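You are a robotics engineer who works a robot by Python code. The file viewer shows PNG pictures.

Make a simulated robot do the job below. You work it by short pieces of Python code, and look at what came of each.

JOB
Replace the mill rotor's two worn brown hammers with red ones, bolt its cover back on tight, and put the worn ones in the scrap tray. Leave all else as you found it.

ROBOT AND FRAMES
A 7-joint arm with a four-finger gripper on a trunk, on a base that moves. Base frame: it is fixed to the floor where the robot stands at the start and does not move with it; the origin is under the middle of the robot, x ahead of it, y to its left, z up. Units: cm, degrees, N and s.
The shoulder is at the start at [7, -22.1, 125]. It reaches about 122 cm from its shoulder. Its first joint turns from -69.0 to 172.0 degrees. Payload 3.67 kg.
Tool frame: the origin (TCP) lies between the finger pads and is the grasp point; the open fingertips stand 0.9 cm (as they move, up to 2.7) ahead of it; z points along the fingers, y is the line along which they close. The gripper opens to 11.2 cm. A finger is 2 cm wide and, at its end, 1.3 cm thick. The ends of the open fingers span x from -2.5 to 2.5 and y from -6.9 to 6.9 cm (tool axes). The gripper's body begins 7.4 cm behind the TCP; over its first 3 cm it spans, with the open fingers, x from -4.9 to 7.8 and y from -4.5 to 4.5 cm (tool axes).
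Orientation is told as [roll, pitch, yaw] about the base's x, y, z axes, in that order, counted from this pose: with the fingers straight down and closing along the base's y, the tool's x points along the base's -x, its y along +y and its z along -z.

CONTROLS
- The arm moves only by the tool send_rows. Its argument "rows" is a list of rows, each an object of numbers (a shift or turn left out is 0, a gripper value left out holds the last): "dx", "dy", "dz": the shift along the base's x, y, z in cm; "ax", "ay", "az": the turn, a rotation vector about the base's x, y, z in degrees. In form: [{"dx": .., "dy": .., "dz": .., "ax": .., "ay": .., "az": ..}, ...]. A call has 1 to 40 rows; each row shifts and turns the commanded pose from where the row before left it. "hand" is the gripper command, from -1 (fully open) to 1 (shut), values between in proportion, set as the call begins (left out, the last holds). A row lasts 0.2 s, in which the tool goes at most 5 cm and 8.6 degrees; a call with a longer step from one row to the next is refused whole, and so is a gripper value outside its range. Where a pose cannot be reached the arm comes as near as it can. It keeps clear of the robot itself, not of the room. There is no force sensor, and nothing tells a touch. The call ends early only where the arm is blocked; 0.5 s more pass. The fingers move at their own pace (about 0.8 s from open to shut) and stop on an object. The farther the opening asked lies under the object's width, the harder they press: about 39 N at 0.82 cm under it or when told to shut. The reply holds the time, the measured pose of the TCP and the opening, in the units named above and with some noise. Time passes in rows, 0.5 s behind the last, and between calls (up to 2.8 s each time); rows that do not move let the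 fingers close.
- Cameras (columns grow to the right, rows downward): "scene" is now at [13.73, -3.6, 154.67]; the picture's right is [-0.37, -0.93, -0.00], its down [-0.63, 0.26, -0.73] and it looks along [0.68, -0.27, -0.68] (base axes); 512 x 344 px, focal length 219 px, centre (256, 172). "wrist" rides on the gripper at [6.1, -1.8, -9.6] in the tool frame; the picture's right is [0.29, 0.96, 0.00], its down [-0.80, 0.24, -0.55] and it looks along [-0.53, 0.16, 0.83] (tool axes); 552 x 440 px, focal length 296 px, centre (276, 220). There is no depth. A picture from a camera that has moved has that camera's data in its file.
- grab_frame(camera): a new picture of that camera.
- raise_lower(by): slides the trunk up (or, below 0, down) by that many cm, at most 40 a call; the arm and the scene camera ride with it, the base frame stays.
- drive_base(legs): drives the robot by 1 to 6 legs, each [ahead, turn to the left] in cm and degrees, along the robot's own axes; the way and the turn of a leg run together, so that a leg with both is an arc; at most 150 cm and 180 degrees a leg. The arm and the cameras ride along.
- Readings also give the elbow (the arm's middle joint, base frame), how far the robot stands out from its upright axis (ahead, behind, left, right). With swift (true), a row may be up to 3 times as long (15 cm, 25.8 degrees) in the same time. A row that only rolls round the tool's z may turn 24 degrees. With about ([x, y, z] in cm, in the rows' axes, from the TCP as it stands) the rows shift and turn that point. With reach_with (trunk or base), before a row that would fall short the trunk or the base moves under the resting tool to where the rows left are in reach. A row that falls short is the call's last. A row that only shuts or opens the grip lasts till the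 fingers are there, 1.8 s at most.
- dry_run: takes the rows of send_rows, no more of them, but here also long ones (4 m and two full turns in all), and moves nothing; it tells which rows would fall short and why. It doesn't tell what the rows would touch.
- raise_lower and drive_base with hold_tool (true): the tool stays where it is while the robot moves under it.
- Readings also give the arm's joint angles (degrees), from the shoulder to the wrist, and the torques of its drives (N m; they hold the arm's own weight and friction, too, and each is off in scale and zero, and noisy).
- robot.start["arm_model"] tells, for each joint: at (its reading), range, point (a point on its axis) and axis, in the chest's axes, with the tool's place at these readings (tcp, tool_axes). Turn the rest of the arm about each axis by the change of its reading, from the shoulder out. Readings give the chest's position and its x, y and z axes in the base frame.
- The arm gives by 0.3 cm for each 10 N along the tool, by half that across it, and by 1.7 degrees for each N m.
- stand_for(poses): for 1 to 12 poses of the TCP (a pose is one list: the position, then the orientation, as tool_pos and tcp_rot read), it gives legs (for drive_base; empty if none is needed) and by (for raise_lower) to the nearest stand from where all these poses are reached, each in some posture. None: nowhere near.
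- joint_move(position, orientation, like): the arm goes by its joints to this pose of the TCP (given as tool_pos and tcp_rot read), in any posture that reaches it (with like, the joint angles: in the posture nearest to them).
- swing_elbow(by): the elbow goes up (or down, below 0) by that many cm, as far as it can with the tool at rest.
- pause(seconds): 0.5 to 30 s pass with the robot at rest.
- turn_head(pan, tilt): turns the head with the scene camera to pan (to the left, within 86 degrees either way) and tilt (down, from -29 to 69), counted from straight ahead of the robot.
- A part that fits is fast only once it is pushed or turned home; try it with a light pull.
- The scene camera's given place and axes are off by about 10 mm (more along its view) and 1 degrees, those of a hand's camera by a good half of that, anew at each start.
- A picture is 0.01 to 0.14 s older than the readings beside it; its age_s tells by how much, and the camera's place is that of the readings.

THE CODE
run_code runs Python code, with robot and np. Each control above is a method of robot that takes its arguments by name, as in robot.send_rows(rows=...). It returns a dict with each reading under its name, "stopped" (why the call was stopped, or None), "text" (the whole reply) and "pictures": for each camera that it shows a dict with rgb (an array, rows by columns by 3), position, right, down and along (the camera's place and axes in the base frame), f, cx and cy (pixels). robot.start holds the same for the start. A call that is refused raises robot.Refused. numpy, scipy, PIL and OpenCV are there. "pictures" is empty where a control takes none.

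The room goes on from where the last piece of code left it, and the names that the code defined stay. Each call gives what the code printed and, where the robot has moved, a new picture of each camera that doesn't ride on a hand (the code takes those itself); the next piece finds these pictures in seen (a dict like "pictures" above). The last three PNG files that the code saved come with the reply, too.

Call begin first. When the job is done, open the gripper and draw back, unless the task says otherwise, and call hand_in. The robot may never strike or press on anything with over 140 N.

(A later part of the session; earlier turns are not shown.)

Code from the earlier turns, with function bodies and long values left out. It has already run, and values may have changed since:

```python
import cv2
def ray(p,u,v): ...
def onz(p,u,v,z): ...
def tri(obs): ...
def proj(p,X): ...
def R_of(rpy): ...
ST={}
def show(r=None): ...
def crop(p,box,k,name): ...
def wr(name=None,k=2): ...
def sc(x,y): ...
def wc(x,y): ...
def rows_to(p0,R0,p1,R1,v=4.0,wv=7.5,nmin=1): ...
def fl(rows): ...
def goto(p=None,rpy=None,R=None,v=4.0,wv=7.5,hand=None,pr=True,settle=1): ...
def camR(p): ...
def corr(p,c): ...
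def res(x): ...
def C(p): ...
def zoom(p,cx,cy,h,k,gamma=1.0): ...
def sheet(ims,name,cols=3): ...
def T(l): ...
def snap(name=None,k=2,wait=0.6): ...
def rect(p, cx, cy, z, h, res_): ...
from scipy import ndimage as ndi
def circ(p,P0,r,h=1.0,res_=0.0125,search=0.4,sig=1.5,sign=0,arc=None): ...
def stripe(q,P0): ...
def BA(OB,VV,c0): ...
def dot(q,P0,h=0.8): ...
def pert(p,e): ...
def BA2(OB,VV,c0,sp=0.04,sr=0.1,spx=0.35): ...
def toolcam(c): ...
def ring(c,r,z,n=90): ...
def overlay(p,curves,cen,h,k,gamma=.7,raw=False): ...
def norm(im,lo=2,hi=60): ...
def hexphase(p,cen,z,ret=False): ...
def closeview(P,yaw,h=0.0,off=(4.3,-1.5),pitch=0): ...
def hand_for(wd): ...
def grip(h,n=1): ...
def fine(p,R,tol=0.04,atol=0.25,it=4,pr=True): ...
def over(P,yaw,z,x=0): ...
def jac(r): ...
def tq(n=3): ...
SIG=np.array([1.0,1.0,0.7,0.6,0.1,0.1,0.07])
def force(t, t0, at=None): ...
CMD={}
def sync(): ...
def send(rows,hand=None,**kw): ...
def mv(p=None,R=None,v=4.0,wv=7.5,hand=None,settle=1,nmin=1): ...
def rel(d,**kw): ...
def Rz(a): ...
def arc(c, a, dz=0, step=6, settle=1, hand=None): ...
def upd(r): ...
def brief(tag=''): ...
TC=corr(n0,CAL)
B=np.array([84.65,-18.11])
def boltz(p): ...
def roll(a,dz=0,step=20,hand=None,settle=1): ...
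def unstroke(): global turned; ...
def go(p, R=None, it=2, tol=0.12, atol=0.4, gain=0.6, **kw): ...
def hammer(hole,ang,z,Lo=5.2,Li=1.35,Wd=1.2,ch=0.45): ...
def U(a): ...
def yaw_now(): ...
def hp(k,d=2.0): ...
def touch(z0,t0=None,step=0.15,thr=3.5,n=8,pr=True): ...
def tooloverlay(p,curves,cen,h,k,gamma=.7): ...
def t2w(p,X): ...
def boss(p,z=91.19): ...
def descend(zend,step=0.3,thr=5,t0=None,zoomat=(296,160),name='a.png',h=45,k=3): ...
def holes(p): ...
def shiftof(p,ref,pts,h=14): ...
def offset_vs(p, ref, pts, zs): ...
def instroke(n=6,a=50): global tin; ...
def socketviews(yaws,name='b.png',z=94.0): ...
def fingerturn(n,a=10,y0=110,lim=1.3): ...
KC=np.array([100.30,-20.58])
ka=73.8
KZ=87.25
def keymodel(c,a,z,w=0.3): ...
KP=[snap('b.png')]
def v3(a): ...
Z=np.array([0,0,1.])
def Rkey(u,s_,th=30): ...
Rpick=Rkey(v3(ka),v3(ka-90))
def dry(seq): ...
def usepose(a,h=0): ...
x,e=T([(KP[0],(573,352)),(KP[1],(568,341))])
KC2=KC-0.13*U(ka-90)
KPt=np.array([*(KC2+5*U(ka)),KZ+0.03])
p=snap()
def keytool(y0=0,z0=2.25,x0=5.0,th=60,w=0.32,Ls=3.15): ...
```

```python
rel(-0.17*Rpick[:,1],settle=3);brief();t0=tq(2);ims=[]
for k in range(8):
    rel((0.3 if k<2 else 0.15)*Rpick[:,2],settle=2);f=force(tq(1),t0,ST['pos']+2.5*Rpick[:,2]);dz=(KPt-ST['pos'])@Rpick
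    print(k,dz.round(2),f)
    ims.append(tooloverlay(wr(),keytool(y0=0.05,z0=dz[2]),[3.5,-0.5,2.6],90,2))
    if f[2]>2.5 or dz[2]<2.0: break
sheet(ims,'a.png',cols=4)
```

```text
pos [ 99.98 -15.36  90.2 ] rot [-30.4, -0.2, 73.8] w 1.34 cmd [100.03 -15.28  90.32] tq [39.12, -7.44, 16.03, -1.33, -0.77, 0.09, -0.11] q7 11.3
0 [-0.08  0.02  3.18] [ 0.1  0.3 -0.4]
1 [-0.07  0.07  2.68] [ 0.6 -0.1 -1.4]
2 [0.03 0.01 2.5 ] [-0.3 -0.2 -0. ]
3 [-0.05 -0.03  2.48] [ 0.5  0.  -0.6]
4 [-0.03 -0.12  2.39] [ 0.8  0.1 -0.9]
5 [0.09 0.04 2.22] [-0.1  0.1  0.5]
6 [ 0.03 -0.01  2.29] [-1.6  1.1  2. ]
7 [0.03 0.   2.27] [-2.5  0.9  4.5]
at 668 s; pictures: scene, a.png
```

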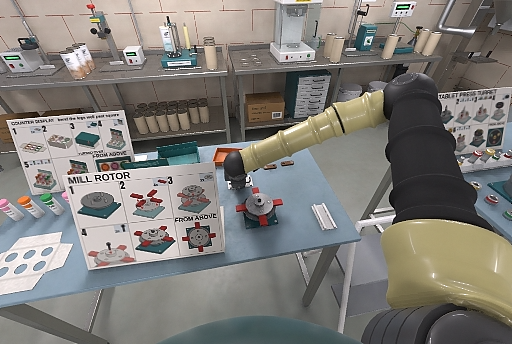

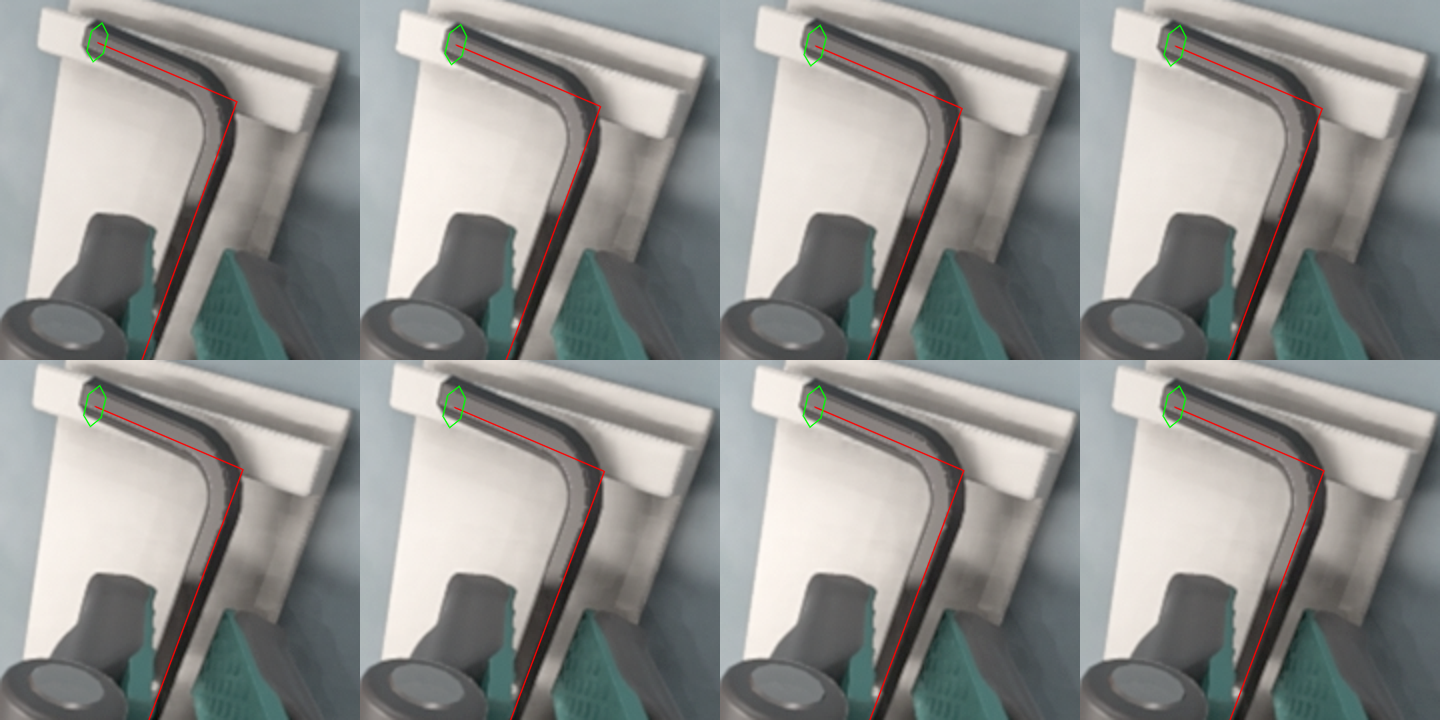

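```python
grip(hand_for(0.9),2);print(ST['w'],((KPt-ST['pos'])@Rpick).round(2),force(tq(1),t0,ST['pos']+2.5*Rpick[:,2]))
rel(0.12*Rpick[:,2],settle=2);print(((KPt-ST['pos'])@Rpick).round(2),force(tq(1),t0,ST['pos']+2.5*Rpick[:,2]))
KA=wr()
grip(1,2);print(ST['w'],((KPt-ST['pos'])@Rpick).round(2),force(tq(1),t0,ST['pos']+2.5*Rpick[:,2]))
KB=wr();KEYCMD=(CMD['p'].copy(),CMD['R'].copy());KEYPOS=ST['pos'].copy()
rel([0,0,1.2],v=0.3,settle=2);brief();KL=snap('b.png')
sheet([tooloverlay(x,keytool(y0=0.05,z0=2.15),[3.5,-0.5,2.6],90,3) for x in (KA,KB,KL)],'a.png',cols=3)
```

```text
0.83 [0.03 0.1  2.04] [-1.2  0.8  4. ]
[0.03 0.1  2.04] [-2.7  1.4  5.1]
0.65 [0.14 0.15 1.86] [-0.7  0.6  5.9]
 pos [100.79 -15.62  89.94] rot [-30.2, -0.1, 73.7] w 0.65 cmd [100.81 -15.5   90.12] tq [39.37, -6.65, 14.99, -1.03, -0.71, 0.04, -0.21] q7 10.1
at 674 s; pictures: scene, b.png, a.png
```

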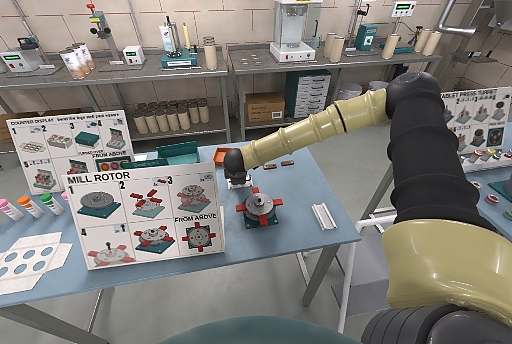

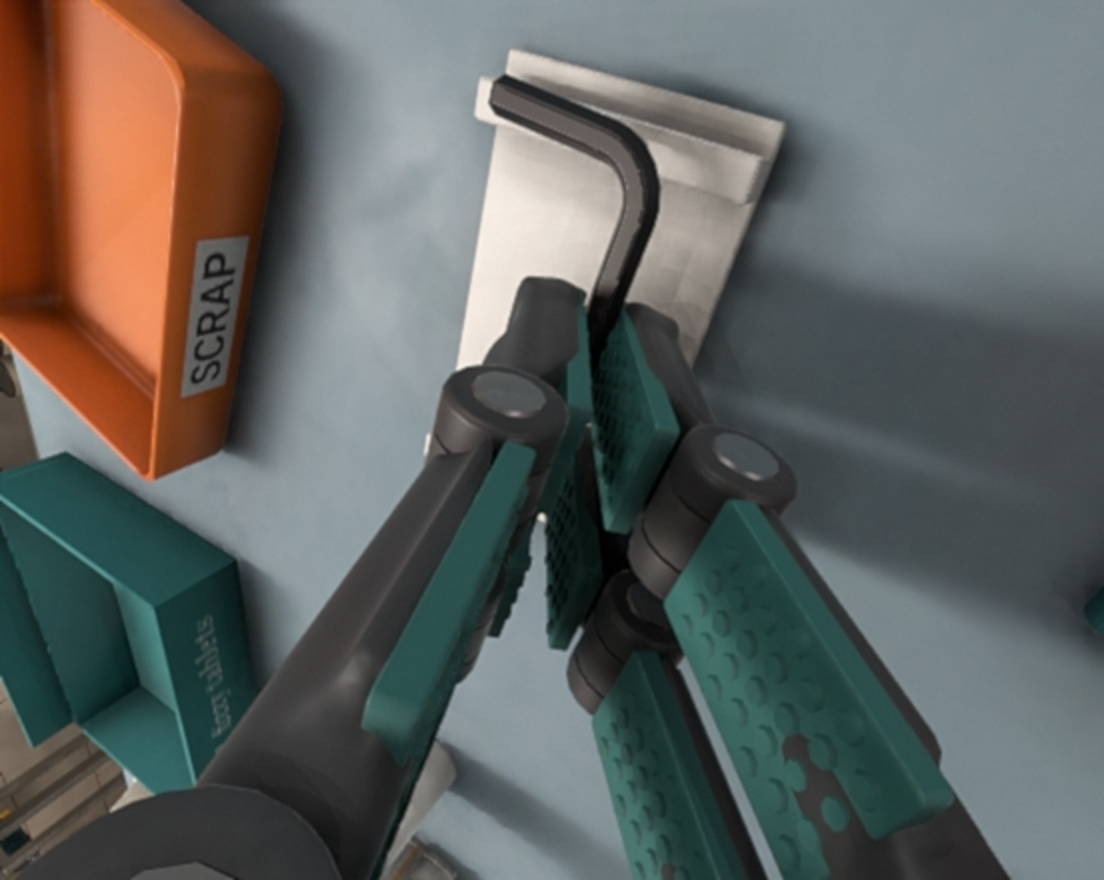

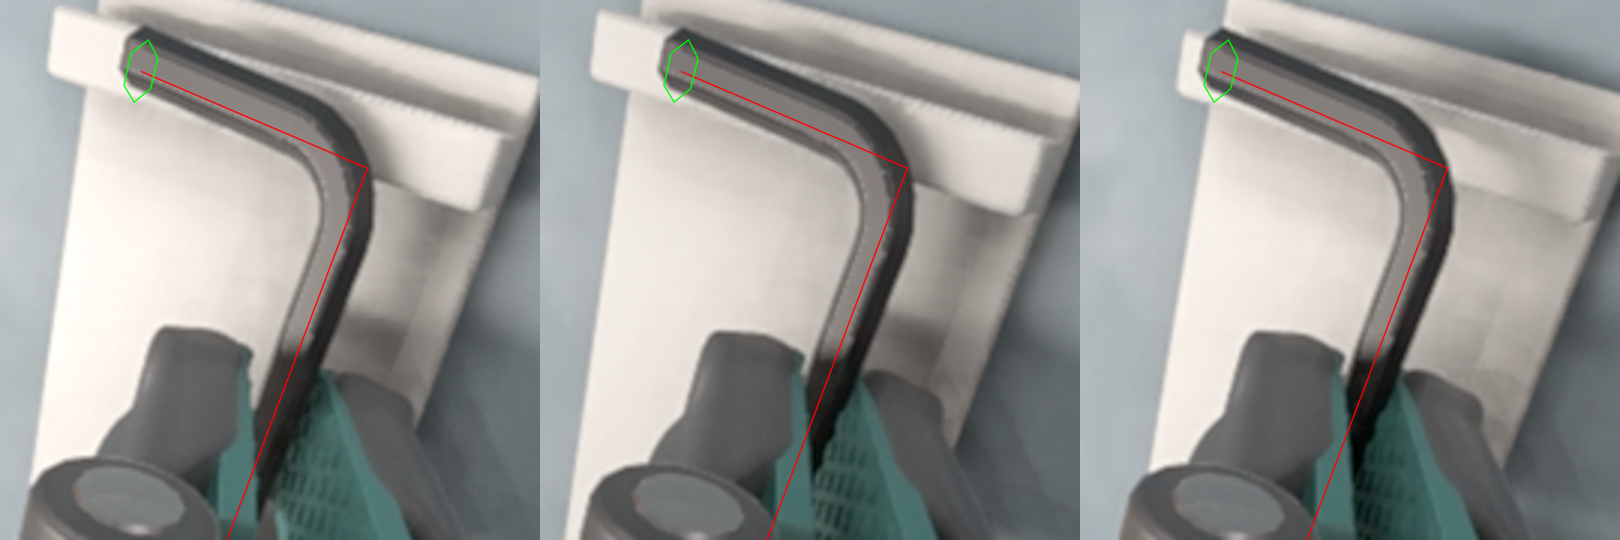

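```python
rel([0,0,5],v=1.5);rel([0,-8,8],v=2.5);KL2=snap('b.png')
def keyverts(x):
    x0,y0,z0,th,Ls,rb,sl=x
    ex=np.array([np.cos(np.radians(sl)),0,np.sin(np.radians(sl))]);ez=np.array([-ex[2],0,ex[0]])
    sd=-np.sin(np.radians(th))*np.array([0,1.,0])+np.cos(np.radians(th))*ez;c=np.array([x0,y0,z0]);n=np.cross(sd,ex)
    path=[(c-2.2*ex,-sd),(c-rb*ex,-sd)]
    cc=c-rb*ex+rb*sd
    for t in np.radians(np.linspace(0,90,7)[1:]):
        rad=-sd*np.cos(t)+ex*np.sin(t);path.append((cc+rb*rad,rad))
    path.append((c+Ls*sd,ex))
    rings=[np.array([p+0.346*(np.cos(t)*rad+np.sin(t)*n) for t in np.radians(np.arange(0,360,60))]) for p,rad in path]
    return rings,c+Ls*sd,sd,ex
def keysil(x,box,k=6):
    rings=keyverts(x)[0];m=np.zeros(((box[3]-box[1])*k,(box[2]-box[0])*k),np.uint8)
    uv=[(np.array([proj(TC,v) for v in r])-box[:2]+0.5)*k-0.5 for r in rings]
    for a,b in zip(uv[:-1],uv[1:]):
        cv2.fillConvexPoly(m,cv2.convexHull(np.round(np.vstack([a,b])*16).astype(np.int32)),255,cv2.LINE_8,4)
    return cv2.GaussianBlur(cv2.resize(m.astype(np.float32)/255,None,fx=1/k,fy=1/k,interpolation=cv2.INTER_AREA),(0,0),0.7)
from scipy.optimize import minimize
box=np.array([230,25,340,138])
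def keymask(p):
    g=p['rgb'][box[1]:box[3],box[0]:box[2]].astype(float)[...,2]
    bg=ndi.gaussian_filter(ndi.maximum_filter(ndi.median_filter(g,3),31),5);return g/bg
g=keymask(KL2);m=np.clip((0.88-g)/0.3,0,1)
def fitkey(m,z0,th):
    f=lambda y:((keysil([y[0],y[1],z0,th,y[2],y[3],0],box)-m)**2).sum()
    r=minimize(f,[5.1,0.05,3.15,0.9],method='Nelder-Mead',options=dict(xatol=0.003,fatol=0.01,initial_simplex=np.array([5.1,0.05,3.15,0.9])+np.vstack([np.zeros(4),np.eye(4)*0.1])))
    x=[r.x[0],r.x[1],z0,th,r.x[2],r.x[3],0];return x,r.fun
for z0,th in [(1.8,60),(2.05,60),(2.3,60),(2.05,55),(2.05,65)]:
    x,e=fitkey(m,z0,th);print(np.round(x,2),round(e,1),keyverts(x)[1].round(2))
KX,e=fitkey(m,2.05,60)
sheet([tooloverlay(KL2,[np.vstack([r,r[:1]]) for r in keyverts(KX)[0]],[4.5,-1,2.8],65,6),cv2.resize(np.dstack([m,keysil(KX,box),keysil(KX,box)]).__mul__(255).astype(np.uint8),(780,780))],'a.png',cols=2)
print('tip by picture KB',t2w(KB,keyverts(KX)[1]),'corner',t2w(KB,KX[:3]))
```

```text
[5.15e+00 1.00e-02 1.80e+00 6.00e+01 3.20e+00 9.60e-01 0.00e+00] 1808.0 [ 5.15 -2.77  3.4 ]
[ 5.12  0.06  2.05 60.    3.3   0.98  0.  ] 1802.0 [ 5.12 -2.79  3.7 ]
[ 5.1   0.11  2.3  60.    3.38  0.99  0.  ] 1809.0 [ 5.1  -2.81  3.99]
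[ 5.1   0.06  2.05 55.    3.49  0.95  0.  ] 1814.6 [ 5.1  -2.8   4.05]
[5.14e+00 6.00e-02 2.05e+00 6.50e+01 3.14e+00 9.80e-01 0.00e+00] 1809.5 [ 5.14 -2.79  3.38]
tip by picture KB [103.54436459 -21.53141072  87.24914218] corner [100.38297515 -20.60084186  87.21538469]
at 677 s; pictures: scene, b.png, a.png
```

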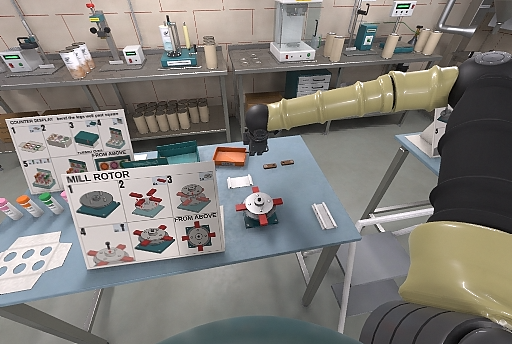

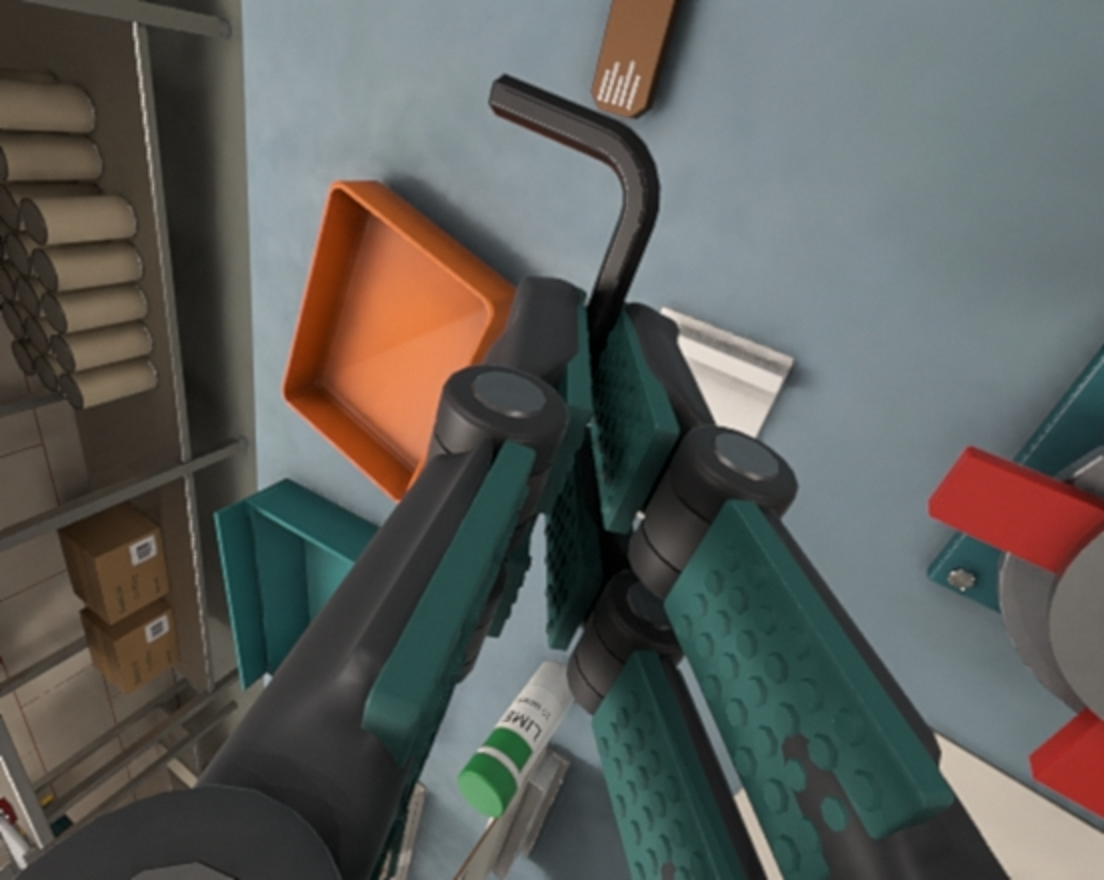

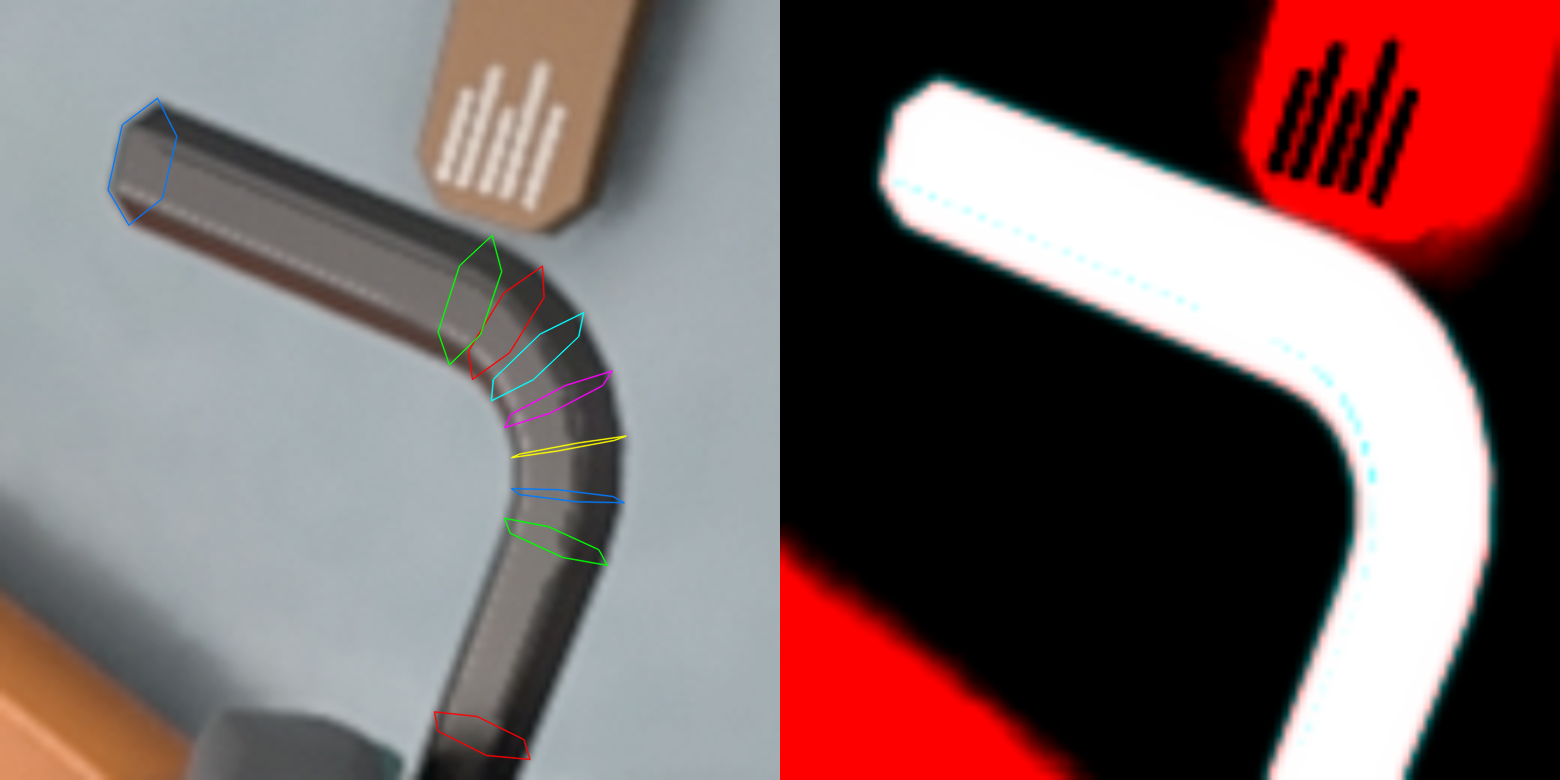

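```python
TIP=keyverts(KX)[1]
def usepose(a,h=0,c=None):
    c=B if c is None else c
    R=Rkey(v3(a),-Z);return np.array([*c,94.03+h])-R@TIP,R
p,R=usepose(15.5,10)
print(dry([(p+[6,-6,0],R),(p,R),usepose(15.5,0),usepose(-45,0)]))
mv(p+[6,-6,0],R,wv=6,v=2);brief();print(ST['r']['joint angles'],ST['r']['elbow'])
go(*usepose(15.5,8),v=2,it=0)
go(*usepose(15.5,2.0),v=1);brief();print(ST['r']['joint angles'],ST['r']['elbow'])
Q=[snap('b.png')]
def keyview(p,h=45,k=8,bz=94.03):
    q=C(p);cur=[ring(B,0.65,bz),ring(B,0.65,bz-0.8),np.array([t2w(p,v) for v in np.vstack([keyverts(KX)[0][-1],keyverts(KX)[0][-1][:1]])]),ring(B,1.8,93.2)]
    return overlay(p,cur,t2w(p,TIP),h,k,.55)
sheet([keyview(Q[0],60,7)],'a.png',cols=1)
```

```text
every row is in reach
 pos [ 96.13 -24.39 108.08] rot [60.4, 0.1, 15.5] w 0.65 cmd [ 96.07 -24.48 108.3 ] tq [35.14, -9.94, 18.76, -2.86, 1.81, 0.17, -0.13] q7 -4.7
[102.8, 65.1, 66.8, 93.2, -23.0, -74.6, -4.7] [57.64, -60.85, 128.88]
 pos [ 90.09 -18.66 100.21] rot [59.6, 0.1, 15.6] w 0.65 cmd [ 90.15 -18.52 100.44] tq [33.03, -5.76, 18.12, -0.83, 1.67, -0.04, -0.17] q7 -5.4
[95.8, 66.8, 66.9, 103.9, -27.6, -62.8, -5.4] [56.79, -61.65, 126.22]
at 688 s; pictures: scene, b.png, a.png
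```

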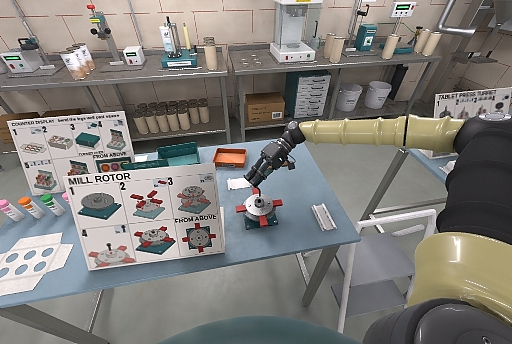

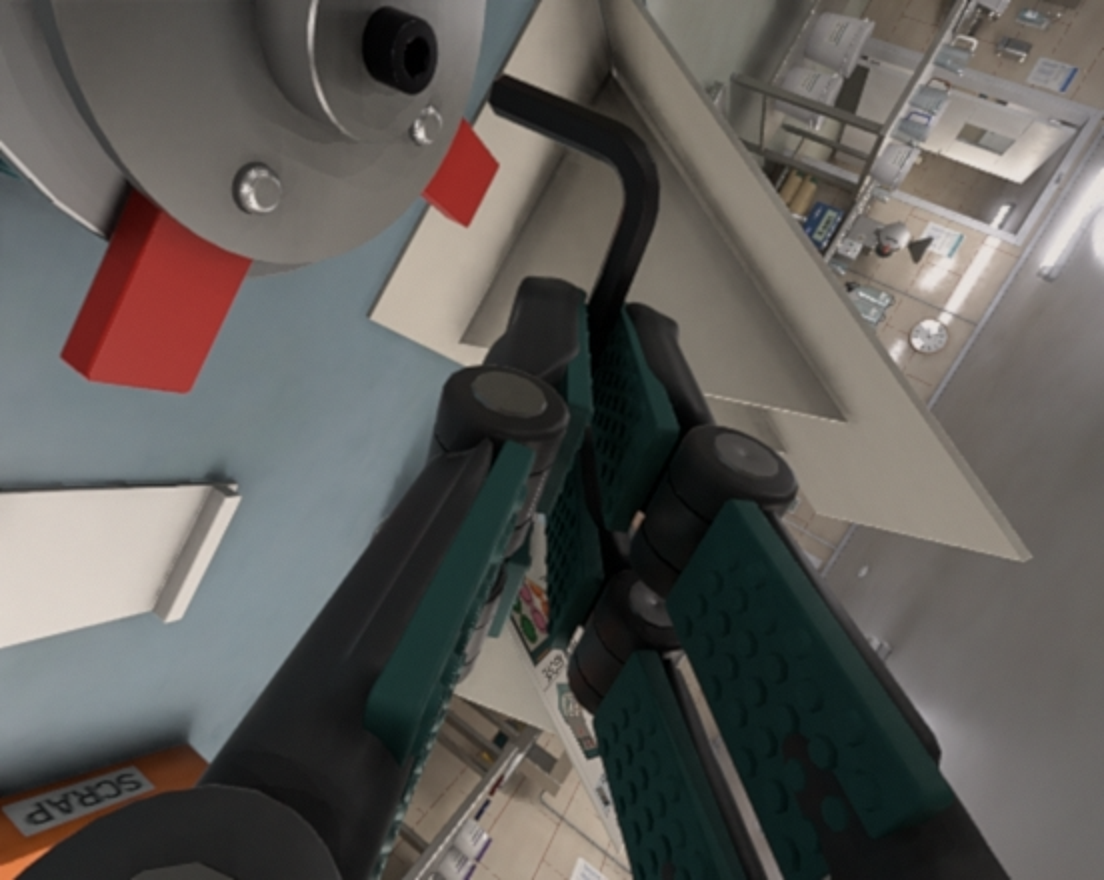

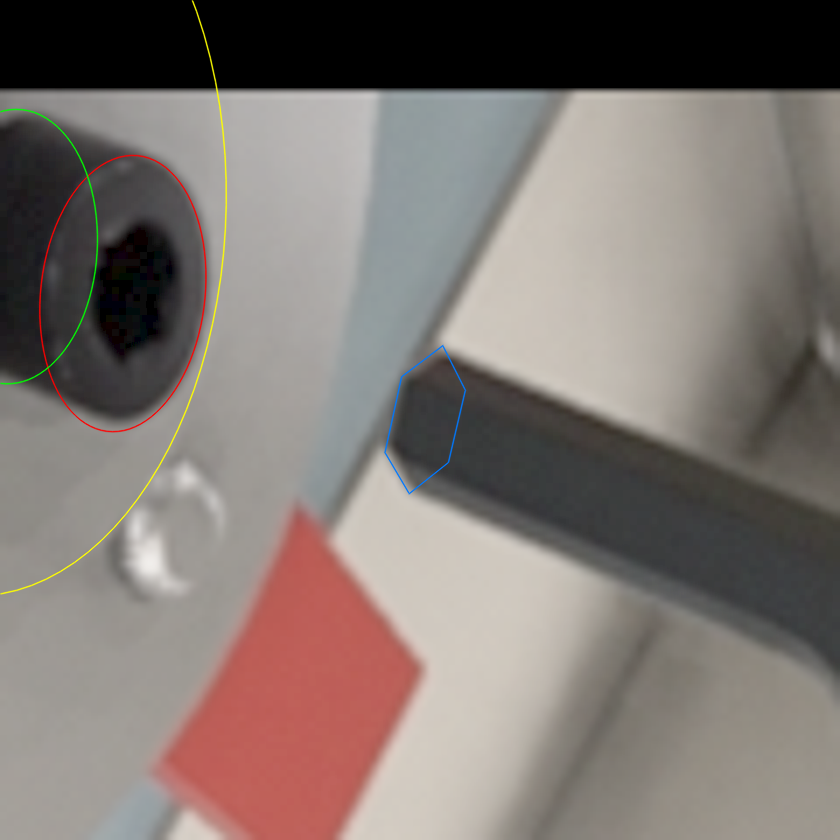

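```python
def boltfit(p,bz=94.03):
    q=C(p);c=proj(q,[*B,bz-0.4]);bx=np.array([c[0]-32,max(c[1]-30,0),c[0]+32,c[1]+30]).astype(int)
    g=p['rgb'][bx[1]:bx[3],bx[0]:bx[2]].astype(float).mean(2);bg=np.percentile(g,70)
    m=np.clip((0.72-g/bg)/0.35,0,1);km=ndi.maximum_filter(keysil(KX,bx),5)>0.05
    def sil(y,k=6):
        pts=np.vstack([ring(y[:2],y[2],bz-0.8,24),ring(y[:2],y[2],bz-0.05,24),ring(y[:2],y[2]-0.05,bz,24)])
        uv=(np.array([proj(q,v) for v in pts])-bx[:2]+0.5)*k-0.5
        a=np.zeros((g.shape[0]*k,g.shape[1]*k),np.uint8);cv2.fillConvexPoly(a,cv2.convexHull(np.round(uv*16).astype(np.int32)),255,cv2.LINE_8,4)
        return cv2.GaussianBlur(cv2.resize(a.astype(np.float32)/255,None,fx=1/k,fy=1/k,interpolation=cv2.INTER_AREA),(0,0),0.7)
    x0=np.array([*B,0.65])
    r=minimize(lambda y:(((sil(y)-m)*~km)**2).sum(),x0,method='Nelder-Mead',options=dict(xatol=0.003,fatol=0.01,initial_simplex=x0+np.vstack([np.zeros(3),np.diag([.1,.1,.03])])))
    return r.x,r.fun
def keyerr(p,a=15.5):
    b,e=boltfit(p);t=t2w(p,TIP);d=t[:2]-b[:2]
    print('bolt',b.round(3),round(e,1),'tip',t.round(2),'err along u, across, h',round(d@U(a),3),round(d@U(a+90),3),round(t[2]-94.03,2))
    return d,t[2]-94.03
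d,h=keyerr(Q[0])
rel([-d[0],-d[1],0.6-h],v=0.4,settle=3);p=snap();Q.append(p);d,h=keyerr(p);brief()
rel([-d[0],-d[1],0.3-h],v=0.4,settle=3);p=snap();Q.append(p);d,h=keyerr(p);brief()
sheet([keyview(x,40,9) for x in Q[-2:]],'a.png',cols=2)
```

```text
bolt [ 84.631 -18.095   0.639] 122.3 tip [ 84.62 -18.06  96.01] err along u, across, h -0.0 0.035 1.98
bolt [ 84.695 -18.239   0.638] 156.4 tip [ 84.84 -18.1   94.76] err along u, across, h 0.176 0.092 0.73
 pos [ 90.18 -18.46  99.02] rot [59.6, 0.1, 15.6] w 0.65 cmd [ 90.16 -18.55  99.06] tq [33.39, -4.78, 17.61, -0.26, 1.6, 0.03, -0.19] q7 -6.6
bolt [ 84.721 -18.309   0.622] 154.2 tip [ 84.64 -18.22  94.31] err along u, across, h -0.051 0.103 0.28
 pos [ 89.98 -18.62  98.55] rot [59.6, 0.1, 15.6] w 0.65 cmd [ 90.01 -18.69  98.63] tq [33.22, -4.37, 18.3, -0.35, 1.7, 0.07, -0.21] q7 -7.0
at 691 s; pictures: scene, a.png
```

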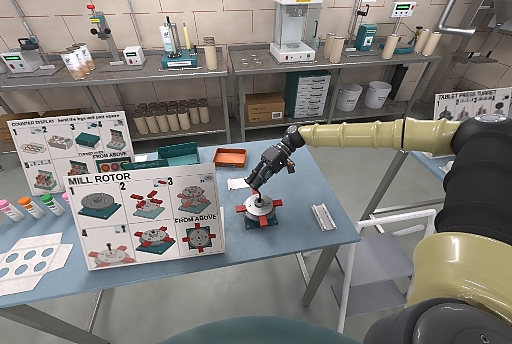

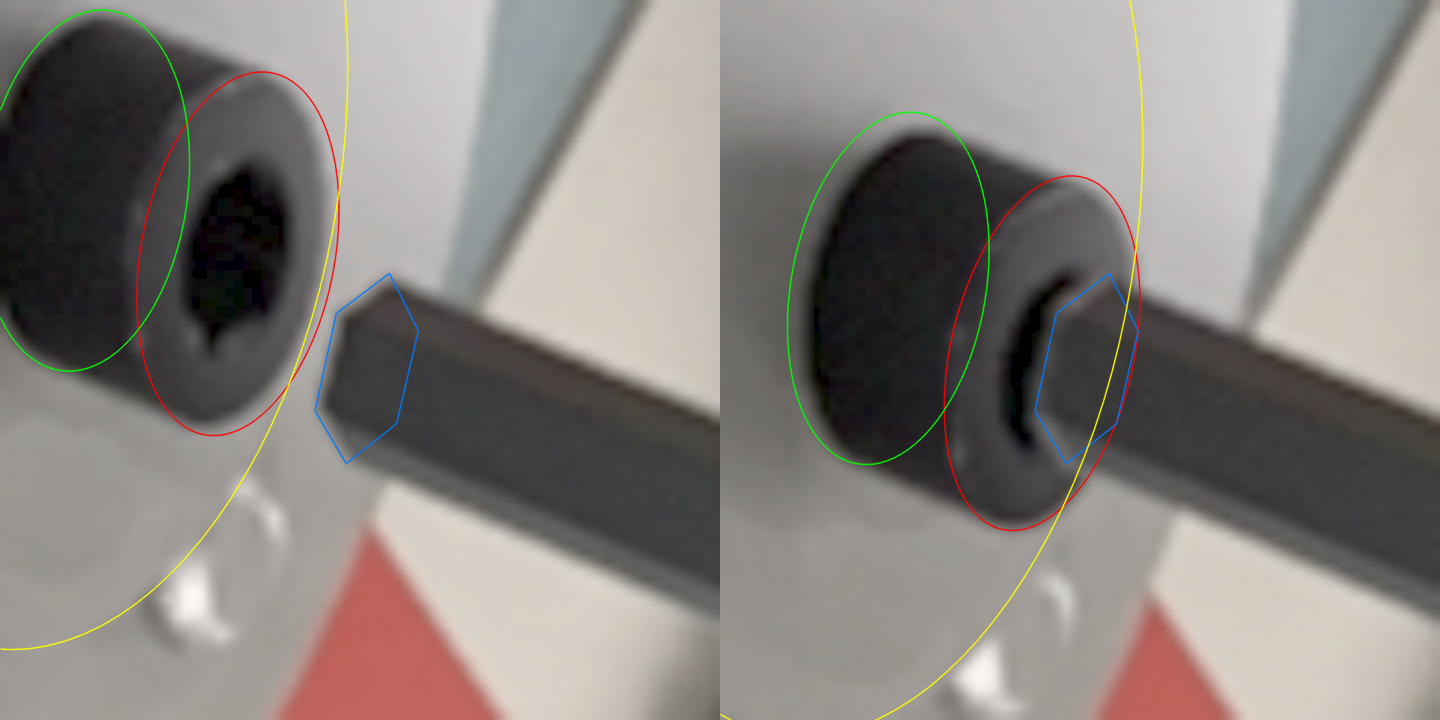

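```python
rel(0.12*v3(105.5)+0.03*v3(15.5),settle=3)
t0=tq(3);ims=[]
def tipw(): return ST['pos']+R_of(ST['rpy'])@TIP
def kv(p): 
    return tooloverlay(p,[np.vstack([keyverts(KX)[0][-1],keyverts(KX)[0][-1][:1]])],TIP,28,7,.5)
for k in range(8):
    rel([0,0,-0.1],settle=2);f=force(tq(1),t0,tipw());print(k,CMD['p'].round(2),tipw().round(2),f)
    p=wr();ims.append(kv(p))
    if f[2]>3: break
sheet(ims,'a.png',cols=4)
```

```text
0 [ 90.01 -18.57  98.53] [ 84.7  -18.27  94.12] [ 0.2 -0.6  0.3]
1 [ 90.01 -18.57  98.43] [ 84.65 -18.25  94.17] [ 0.2 -0.3  0. ]
2 [ 90.01 -18.57  98.33] [ 84.6  -18.16  93.95] [ 0.4 -0.6  0.2]
3 [ 90.01 -18.57  98.23] [ 84.66 -18.07  93.81] [-0.   0.8  0.6]
4 [ 90.01 -18.57  98.13] [ 84.66 -18.07  93.81] [-0.1 -0.2  1.7]
5 [ 90.01 -18.57  98.03] [ 84.67 -18.03  93.8 ] [-0.5  2.1  3.8]
at 701 s; pictures: scene, a.png
```

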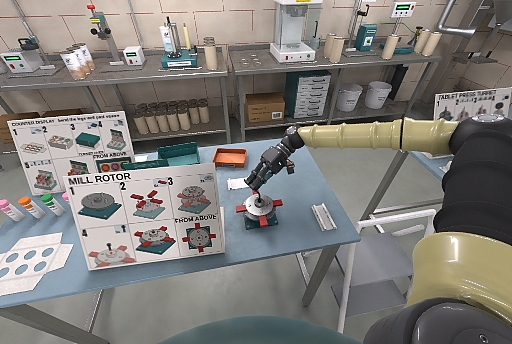

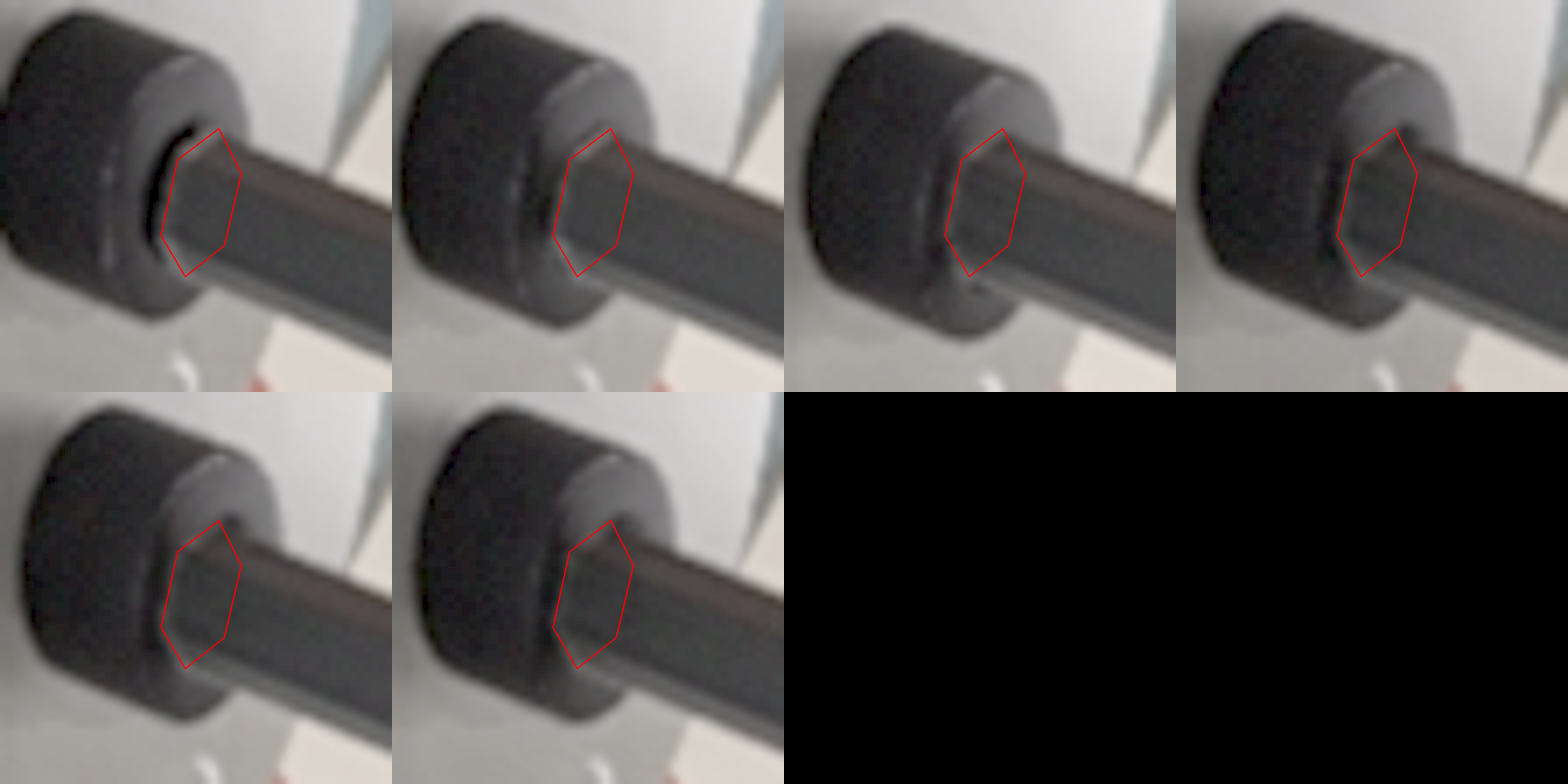

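```python
ims=[]
def stepk(d,tag=''):
    rel(d,settle=2);f=force(tq(1),t0,tipw());print(tag,CMD['p'].round(2),tipw().round(2),f)
    ims.append(kv(wr()));return f
stepk([0,0,0.12],'ease')
stepk(0.15*v3(105.5)-0.05*v3(15.5),'shift')
for k in range(6):
    f=stepk([0,0,-0.1],k)
    if f[2]>4.5: break
sheet(ims,'a.png',cols=4)
```

```text
ease [ 90.01 -18.57  98.15] [ 84.66 -18.09  93.81] [-0.2  0.1  1.6]
shift [ 89.92 -18.44  98.15] [ 84.51 -18.16  93.84] [ 1.4 -0.9  4.2]
0 [ 89.92 -18.44  98.05] [ 84.49 -18.16  93.86] [2.  0.5 6.7]
at 705 s; pictures: scene, a.png
```

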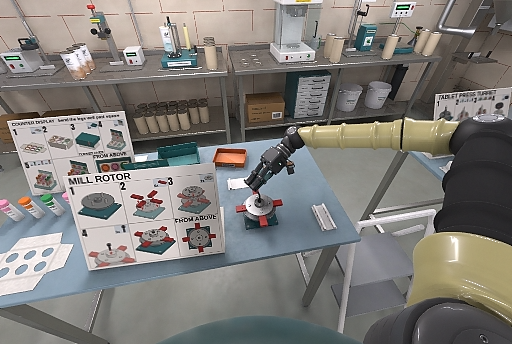

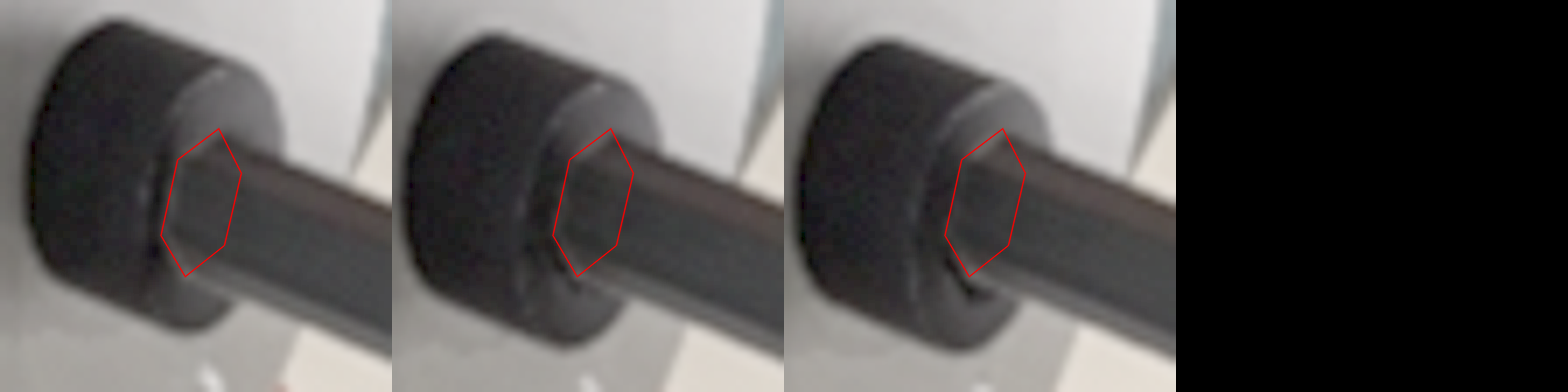

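```python
ims=[]
stepk([0,0,0.08],'ease')
for k in range(3):
    f=stepk(0.04*v3(15.5),k)
sheet(ims,'a.png',cols=4)
```

```text
ease [ 89.92 -18.44  98.13] [ 84.43 -18.11  94.02] [1.6 0.6 3.3]
0 [ 89.96 -18.42  98.13] [ 84.43 -18.11  94.03] [-0.5  0.6  3.4]
1 [ 90.   -18.41  98.13] [ 84.45 -18.1   94.03] [-0.8 -0.1  5.2]
2 [ 90.03 -18.4   98.13] [ 84.52 -18.19  93.86] [-1.  -1.2  5.2]
at 710 s; pictures: scene, a.png
```

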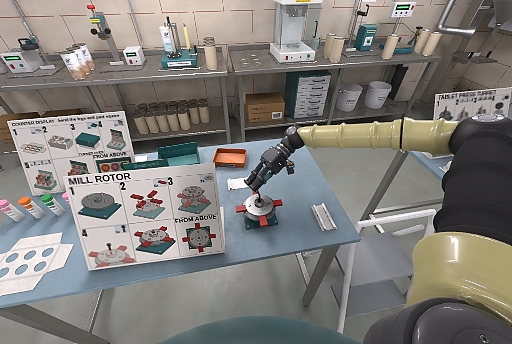

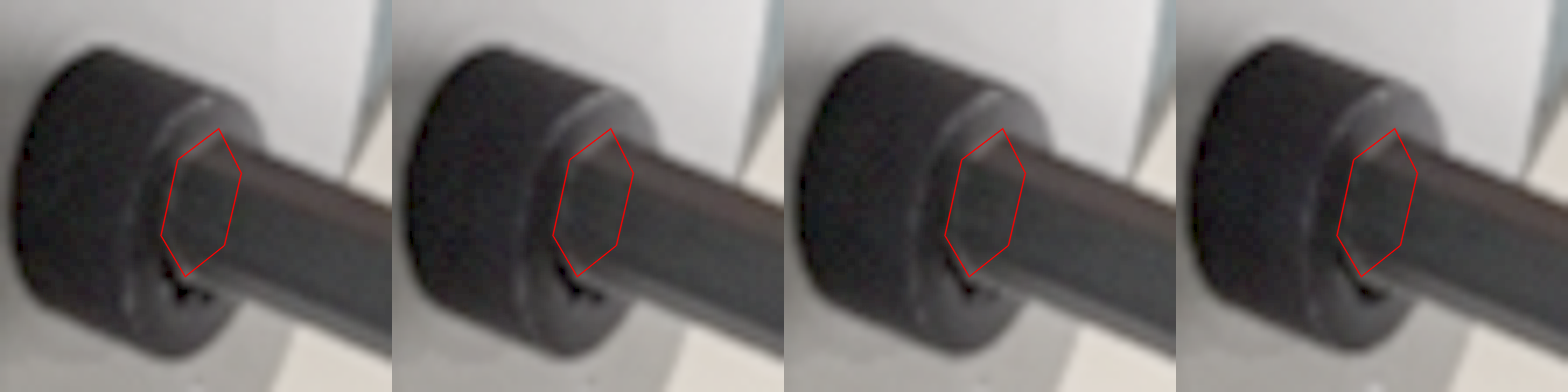

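```python
ims=[]
stepk([0,0,0.07],'ease')
for k in range(3):
    f=stepk(0.03*v3(15.5),k)
sheet(ims,'a.png',cols=4)
```

```text
ease [ 90.03 -18.4   98.2 ] [ 84.56 -18.16  93.87] [-1.  -0.9  3.2]
0 [ 90.06 -18.4   98.2 ] [ 84.62 -18.07  93.75] [-0.2  0.2  0.9]
1 [ 90.09 -18.39  98.2 ] [ 84.63 -18.07  93.76] [-0.7  0.   1.1]
2 [ 90.12 -18.38  98.2 ] [ 84.77 -17.98  94.  ] [0.  0.4 0.1]
at 714 s; pictures: scene, a.png
```

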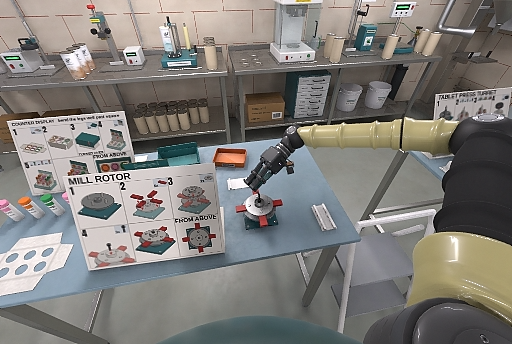

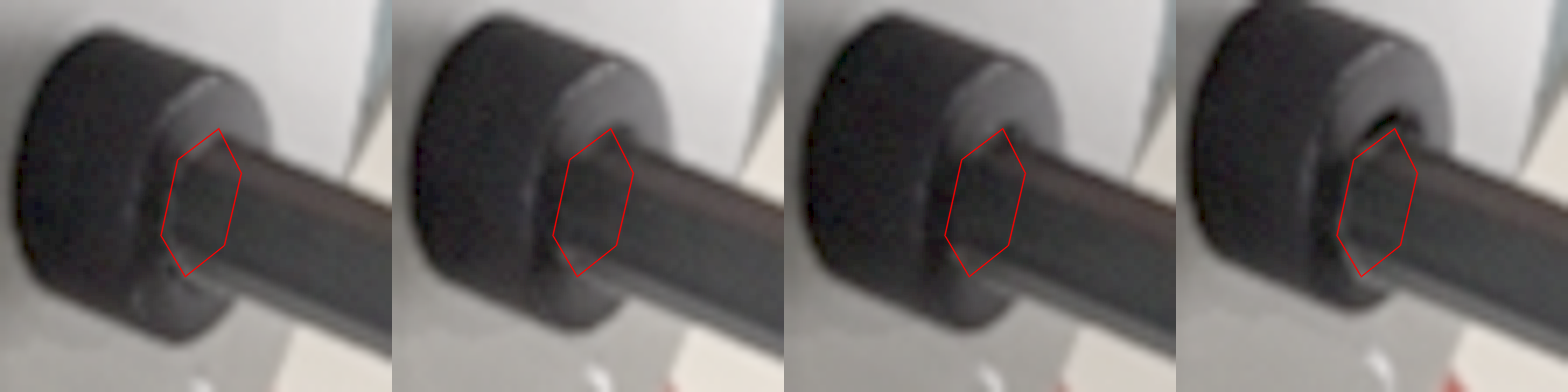

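```python
ims=[]
stepk(-0.06*v3(15.5)+[0,0,-0.1],'back')
for k in range(6):
    f=force(ST['r']['joint torques'],t0,tipw())
    f=stepk([0,0,-0.1] if f[2]<3.5 else -0.03*v3(15.5),k)
sheet(ims,'a.png',cols=4)
```

```text
back [ 90.06 -18.4   98.1 ] [ 84.74 -17.97  93.81] [-1.  -0.7  0.5]
0 [ 90.06 -18.4   98.  ] [ 84.76 -17.95  93.76] [-1.   1.   0.5]
1 [ 90.06 -18.4   97.9 ] [ 84.62 -18.04  93.58] [-1.7 -0.6  0.4]
2 [ 90.06 -18.4   97.8 ] [ 84.69 -18.01  93.51] [-2.5 -0.5  1. ]
3 [ 90.06 -18.4   97.7 ] [ 84.63 -18.05  93.37] [-2.1  0.6  1.4]
4 [ 90.06 -18.4   97.6 ] [ 84.63 -18.04  93.36] [-1.1  0.9  4.2]
5 [ 90.03 -18.4   97.6 ] [ 84.63 -18.04  93.36] [-1.1  0.5  4.7]
at 723 s; pictures: scene, a.png
```

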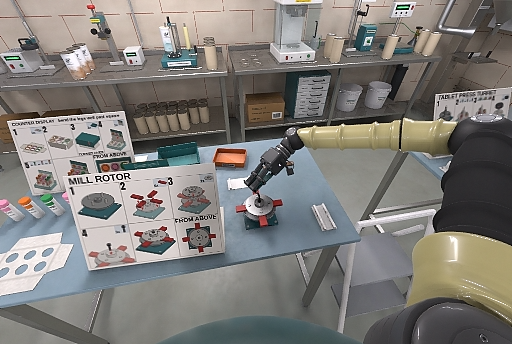

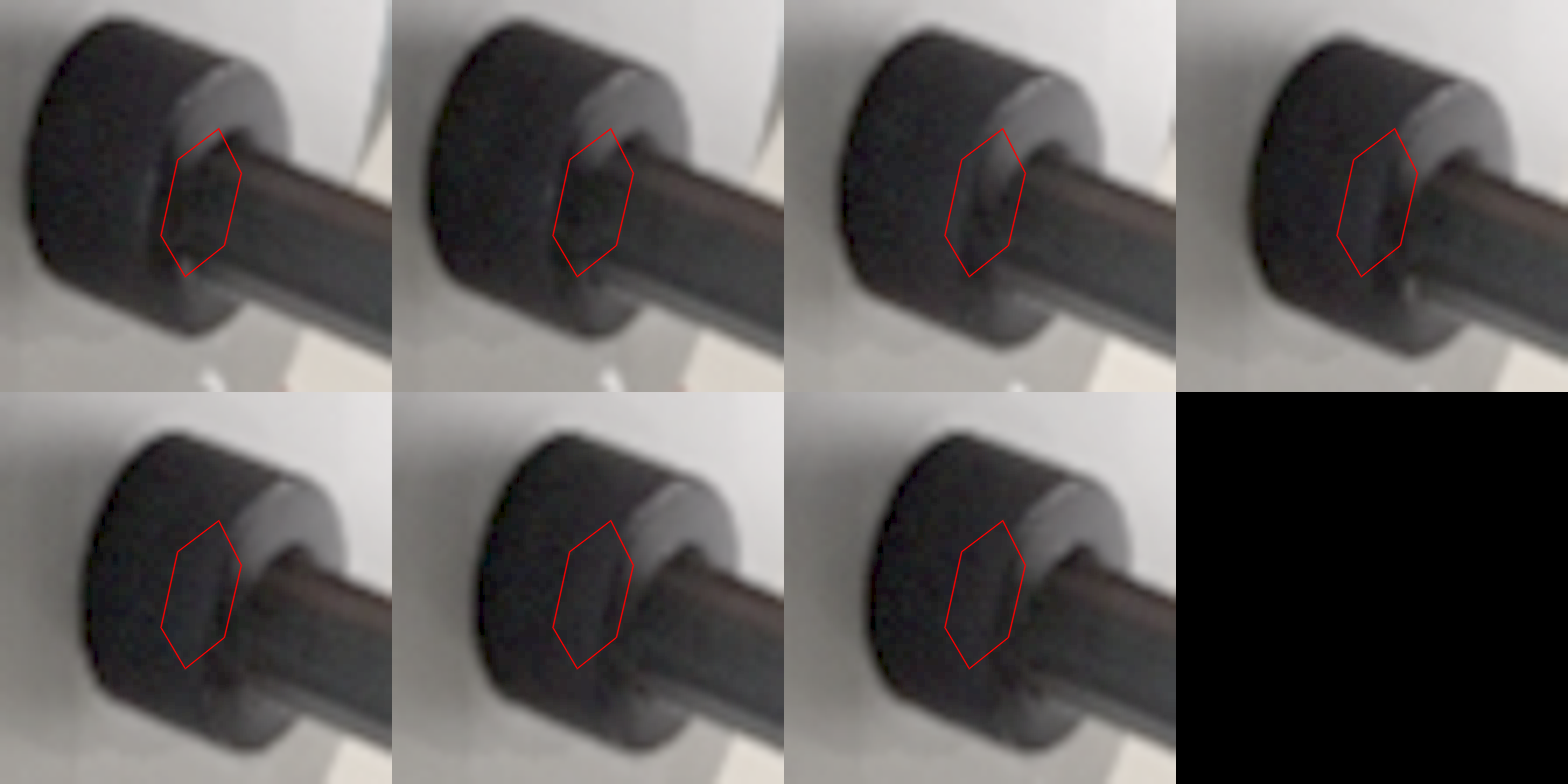

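```python
def wrench(t,t0,at):
    J,_=jac(ST['r']);d=(np.array(at)-ST['pos'])/100
    A=np.c_[J[:,:3]+np.cross(J[:,3:],d),J[:,3:]]
    W=np.vstack([A/SIG[:,None],np.c_[np.zeros((2,3)),np.eye(3)[:2]/0.15]])
    return np.linalg.lstsq(W,np.r_[-(np.array(t)-t0)/SIG,0,0],rcond=None)[0].round(2)
cen=(CMD['p']+CMD['R']@TIP);print(cen)
ims=[];tot=0
def kv2(p): return tooloverlay(p,[np.vstack([r,r[:1]]) for r in keyverts(KX)[0][::2]],[4.6,-1,2.8],70,2.8,.55)
def turnk(a,dz=0):
    global tot
    arc(cen,a,dz=dz,step=1.5,settle=2);tot+=a;w_=wrench(tq(2),t0,tipw())
    print(tot,'rpy',ST['rpy'],'lag',round(ST['rpy'][2]-15.5-tot,1),'w',ST['w'],'tip',tipw().round(2),'F,T',w_,ST['r']['joint torques'][4:])
    ims.append(kv2(wr()));return w_
for k in range(8):
    w_=turnk(-3)
    if w_[5]>1.0 or np.linalg.norm(w_[:2])>15: break
sheet(ims,'a.png',cols=4)
```

```text
[ 84.63397421 -18.06335403  93.31014706]
-3 rpy [60.   0.3 12.5] lag 0.0 w 0.65 tip [ 84.62 -18.04  93.54] F,T [0.23 1.32 4.62 0.04 0.01 0.11] [0.53, 0.12, -0.31]
-6 rpy [60.3  0.  10.1] lag 0.6 w 0.65 tip [ 84.64 -18.04  93.38] F,T [-1.37  0.57  7.63  0.05 -0.01  0.82] [0.22, 1.38, -0.15]
-9 rpy [60.1 -0.8  7.6] lag 1.1 w 0.68 tip [ 84.68 -17.95  93.41] F,T [ 2.64  4.73  4.08  0.11 -0.07  1.65] [0.7, 0.86, 0.51]
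at 729 s; pictures: scene, a.png
```

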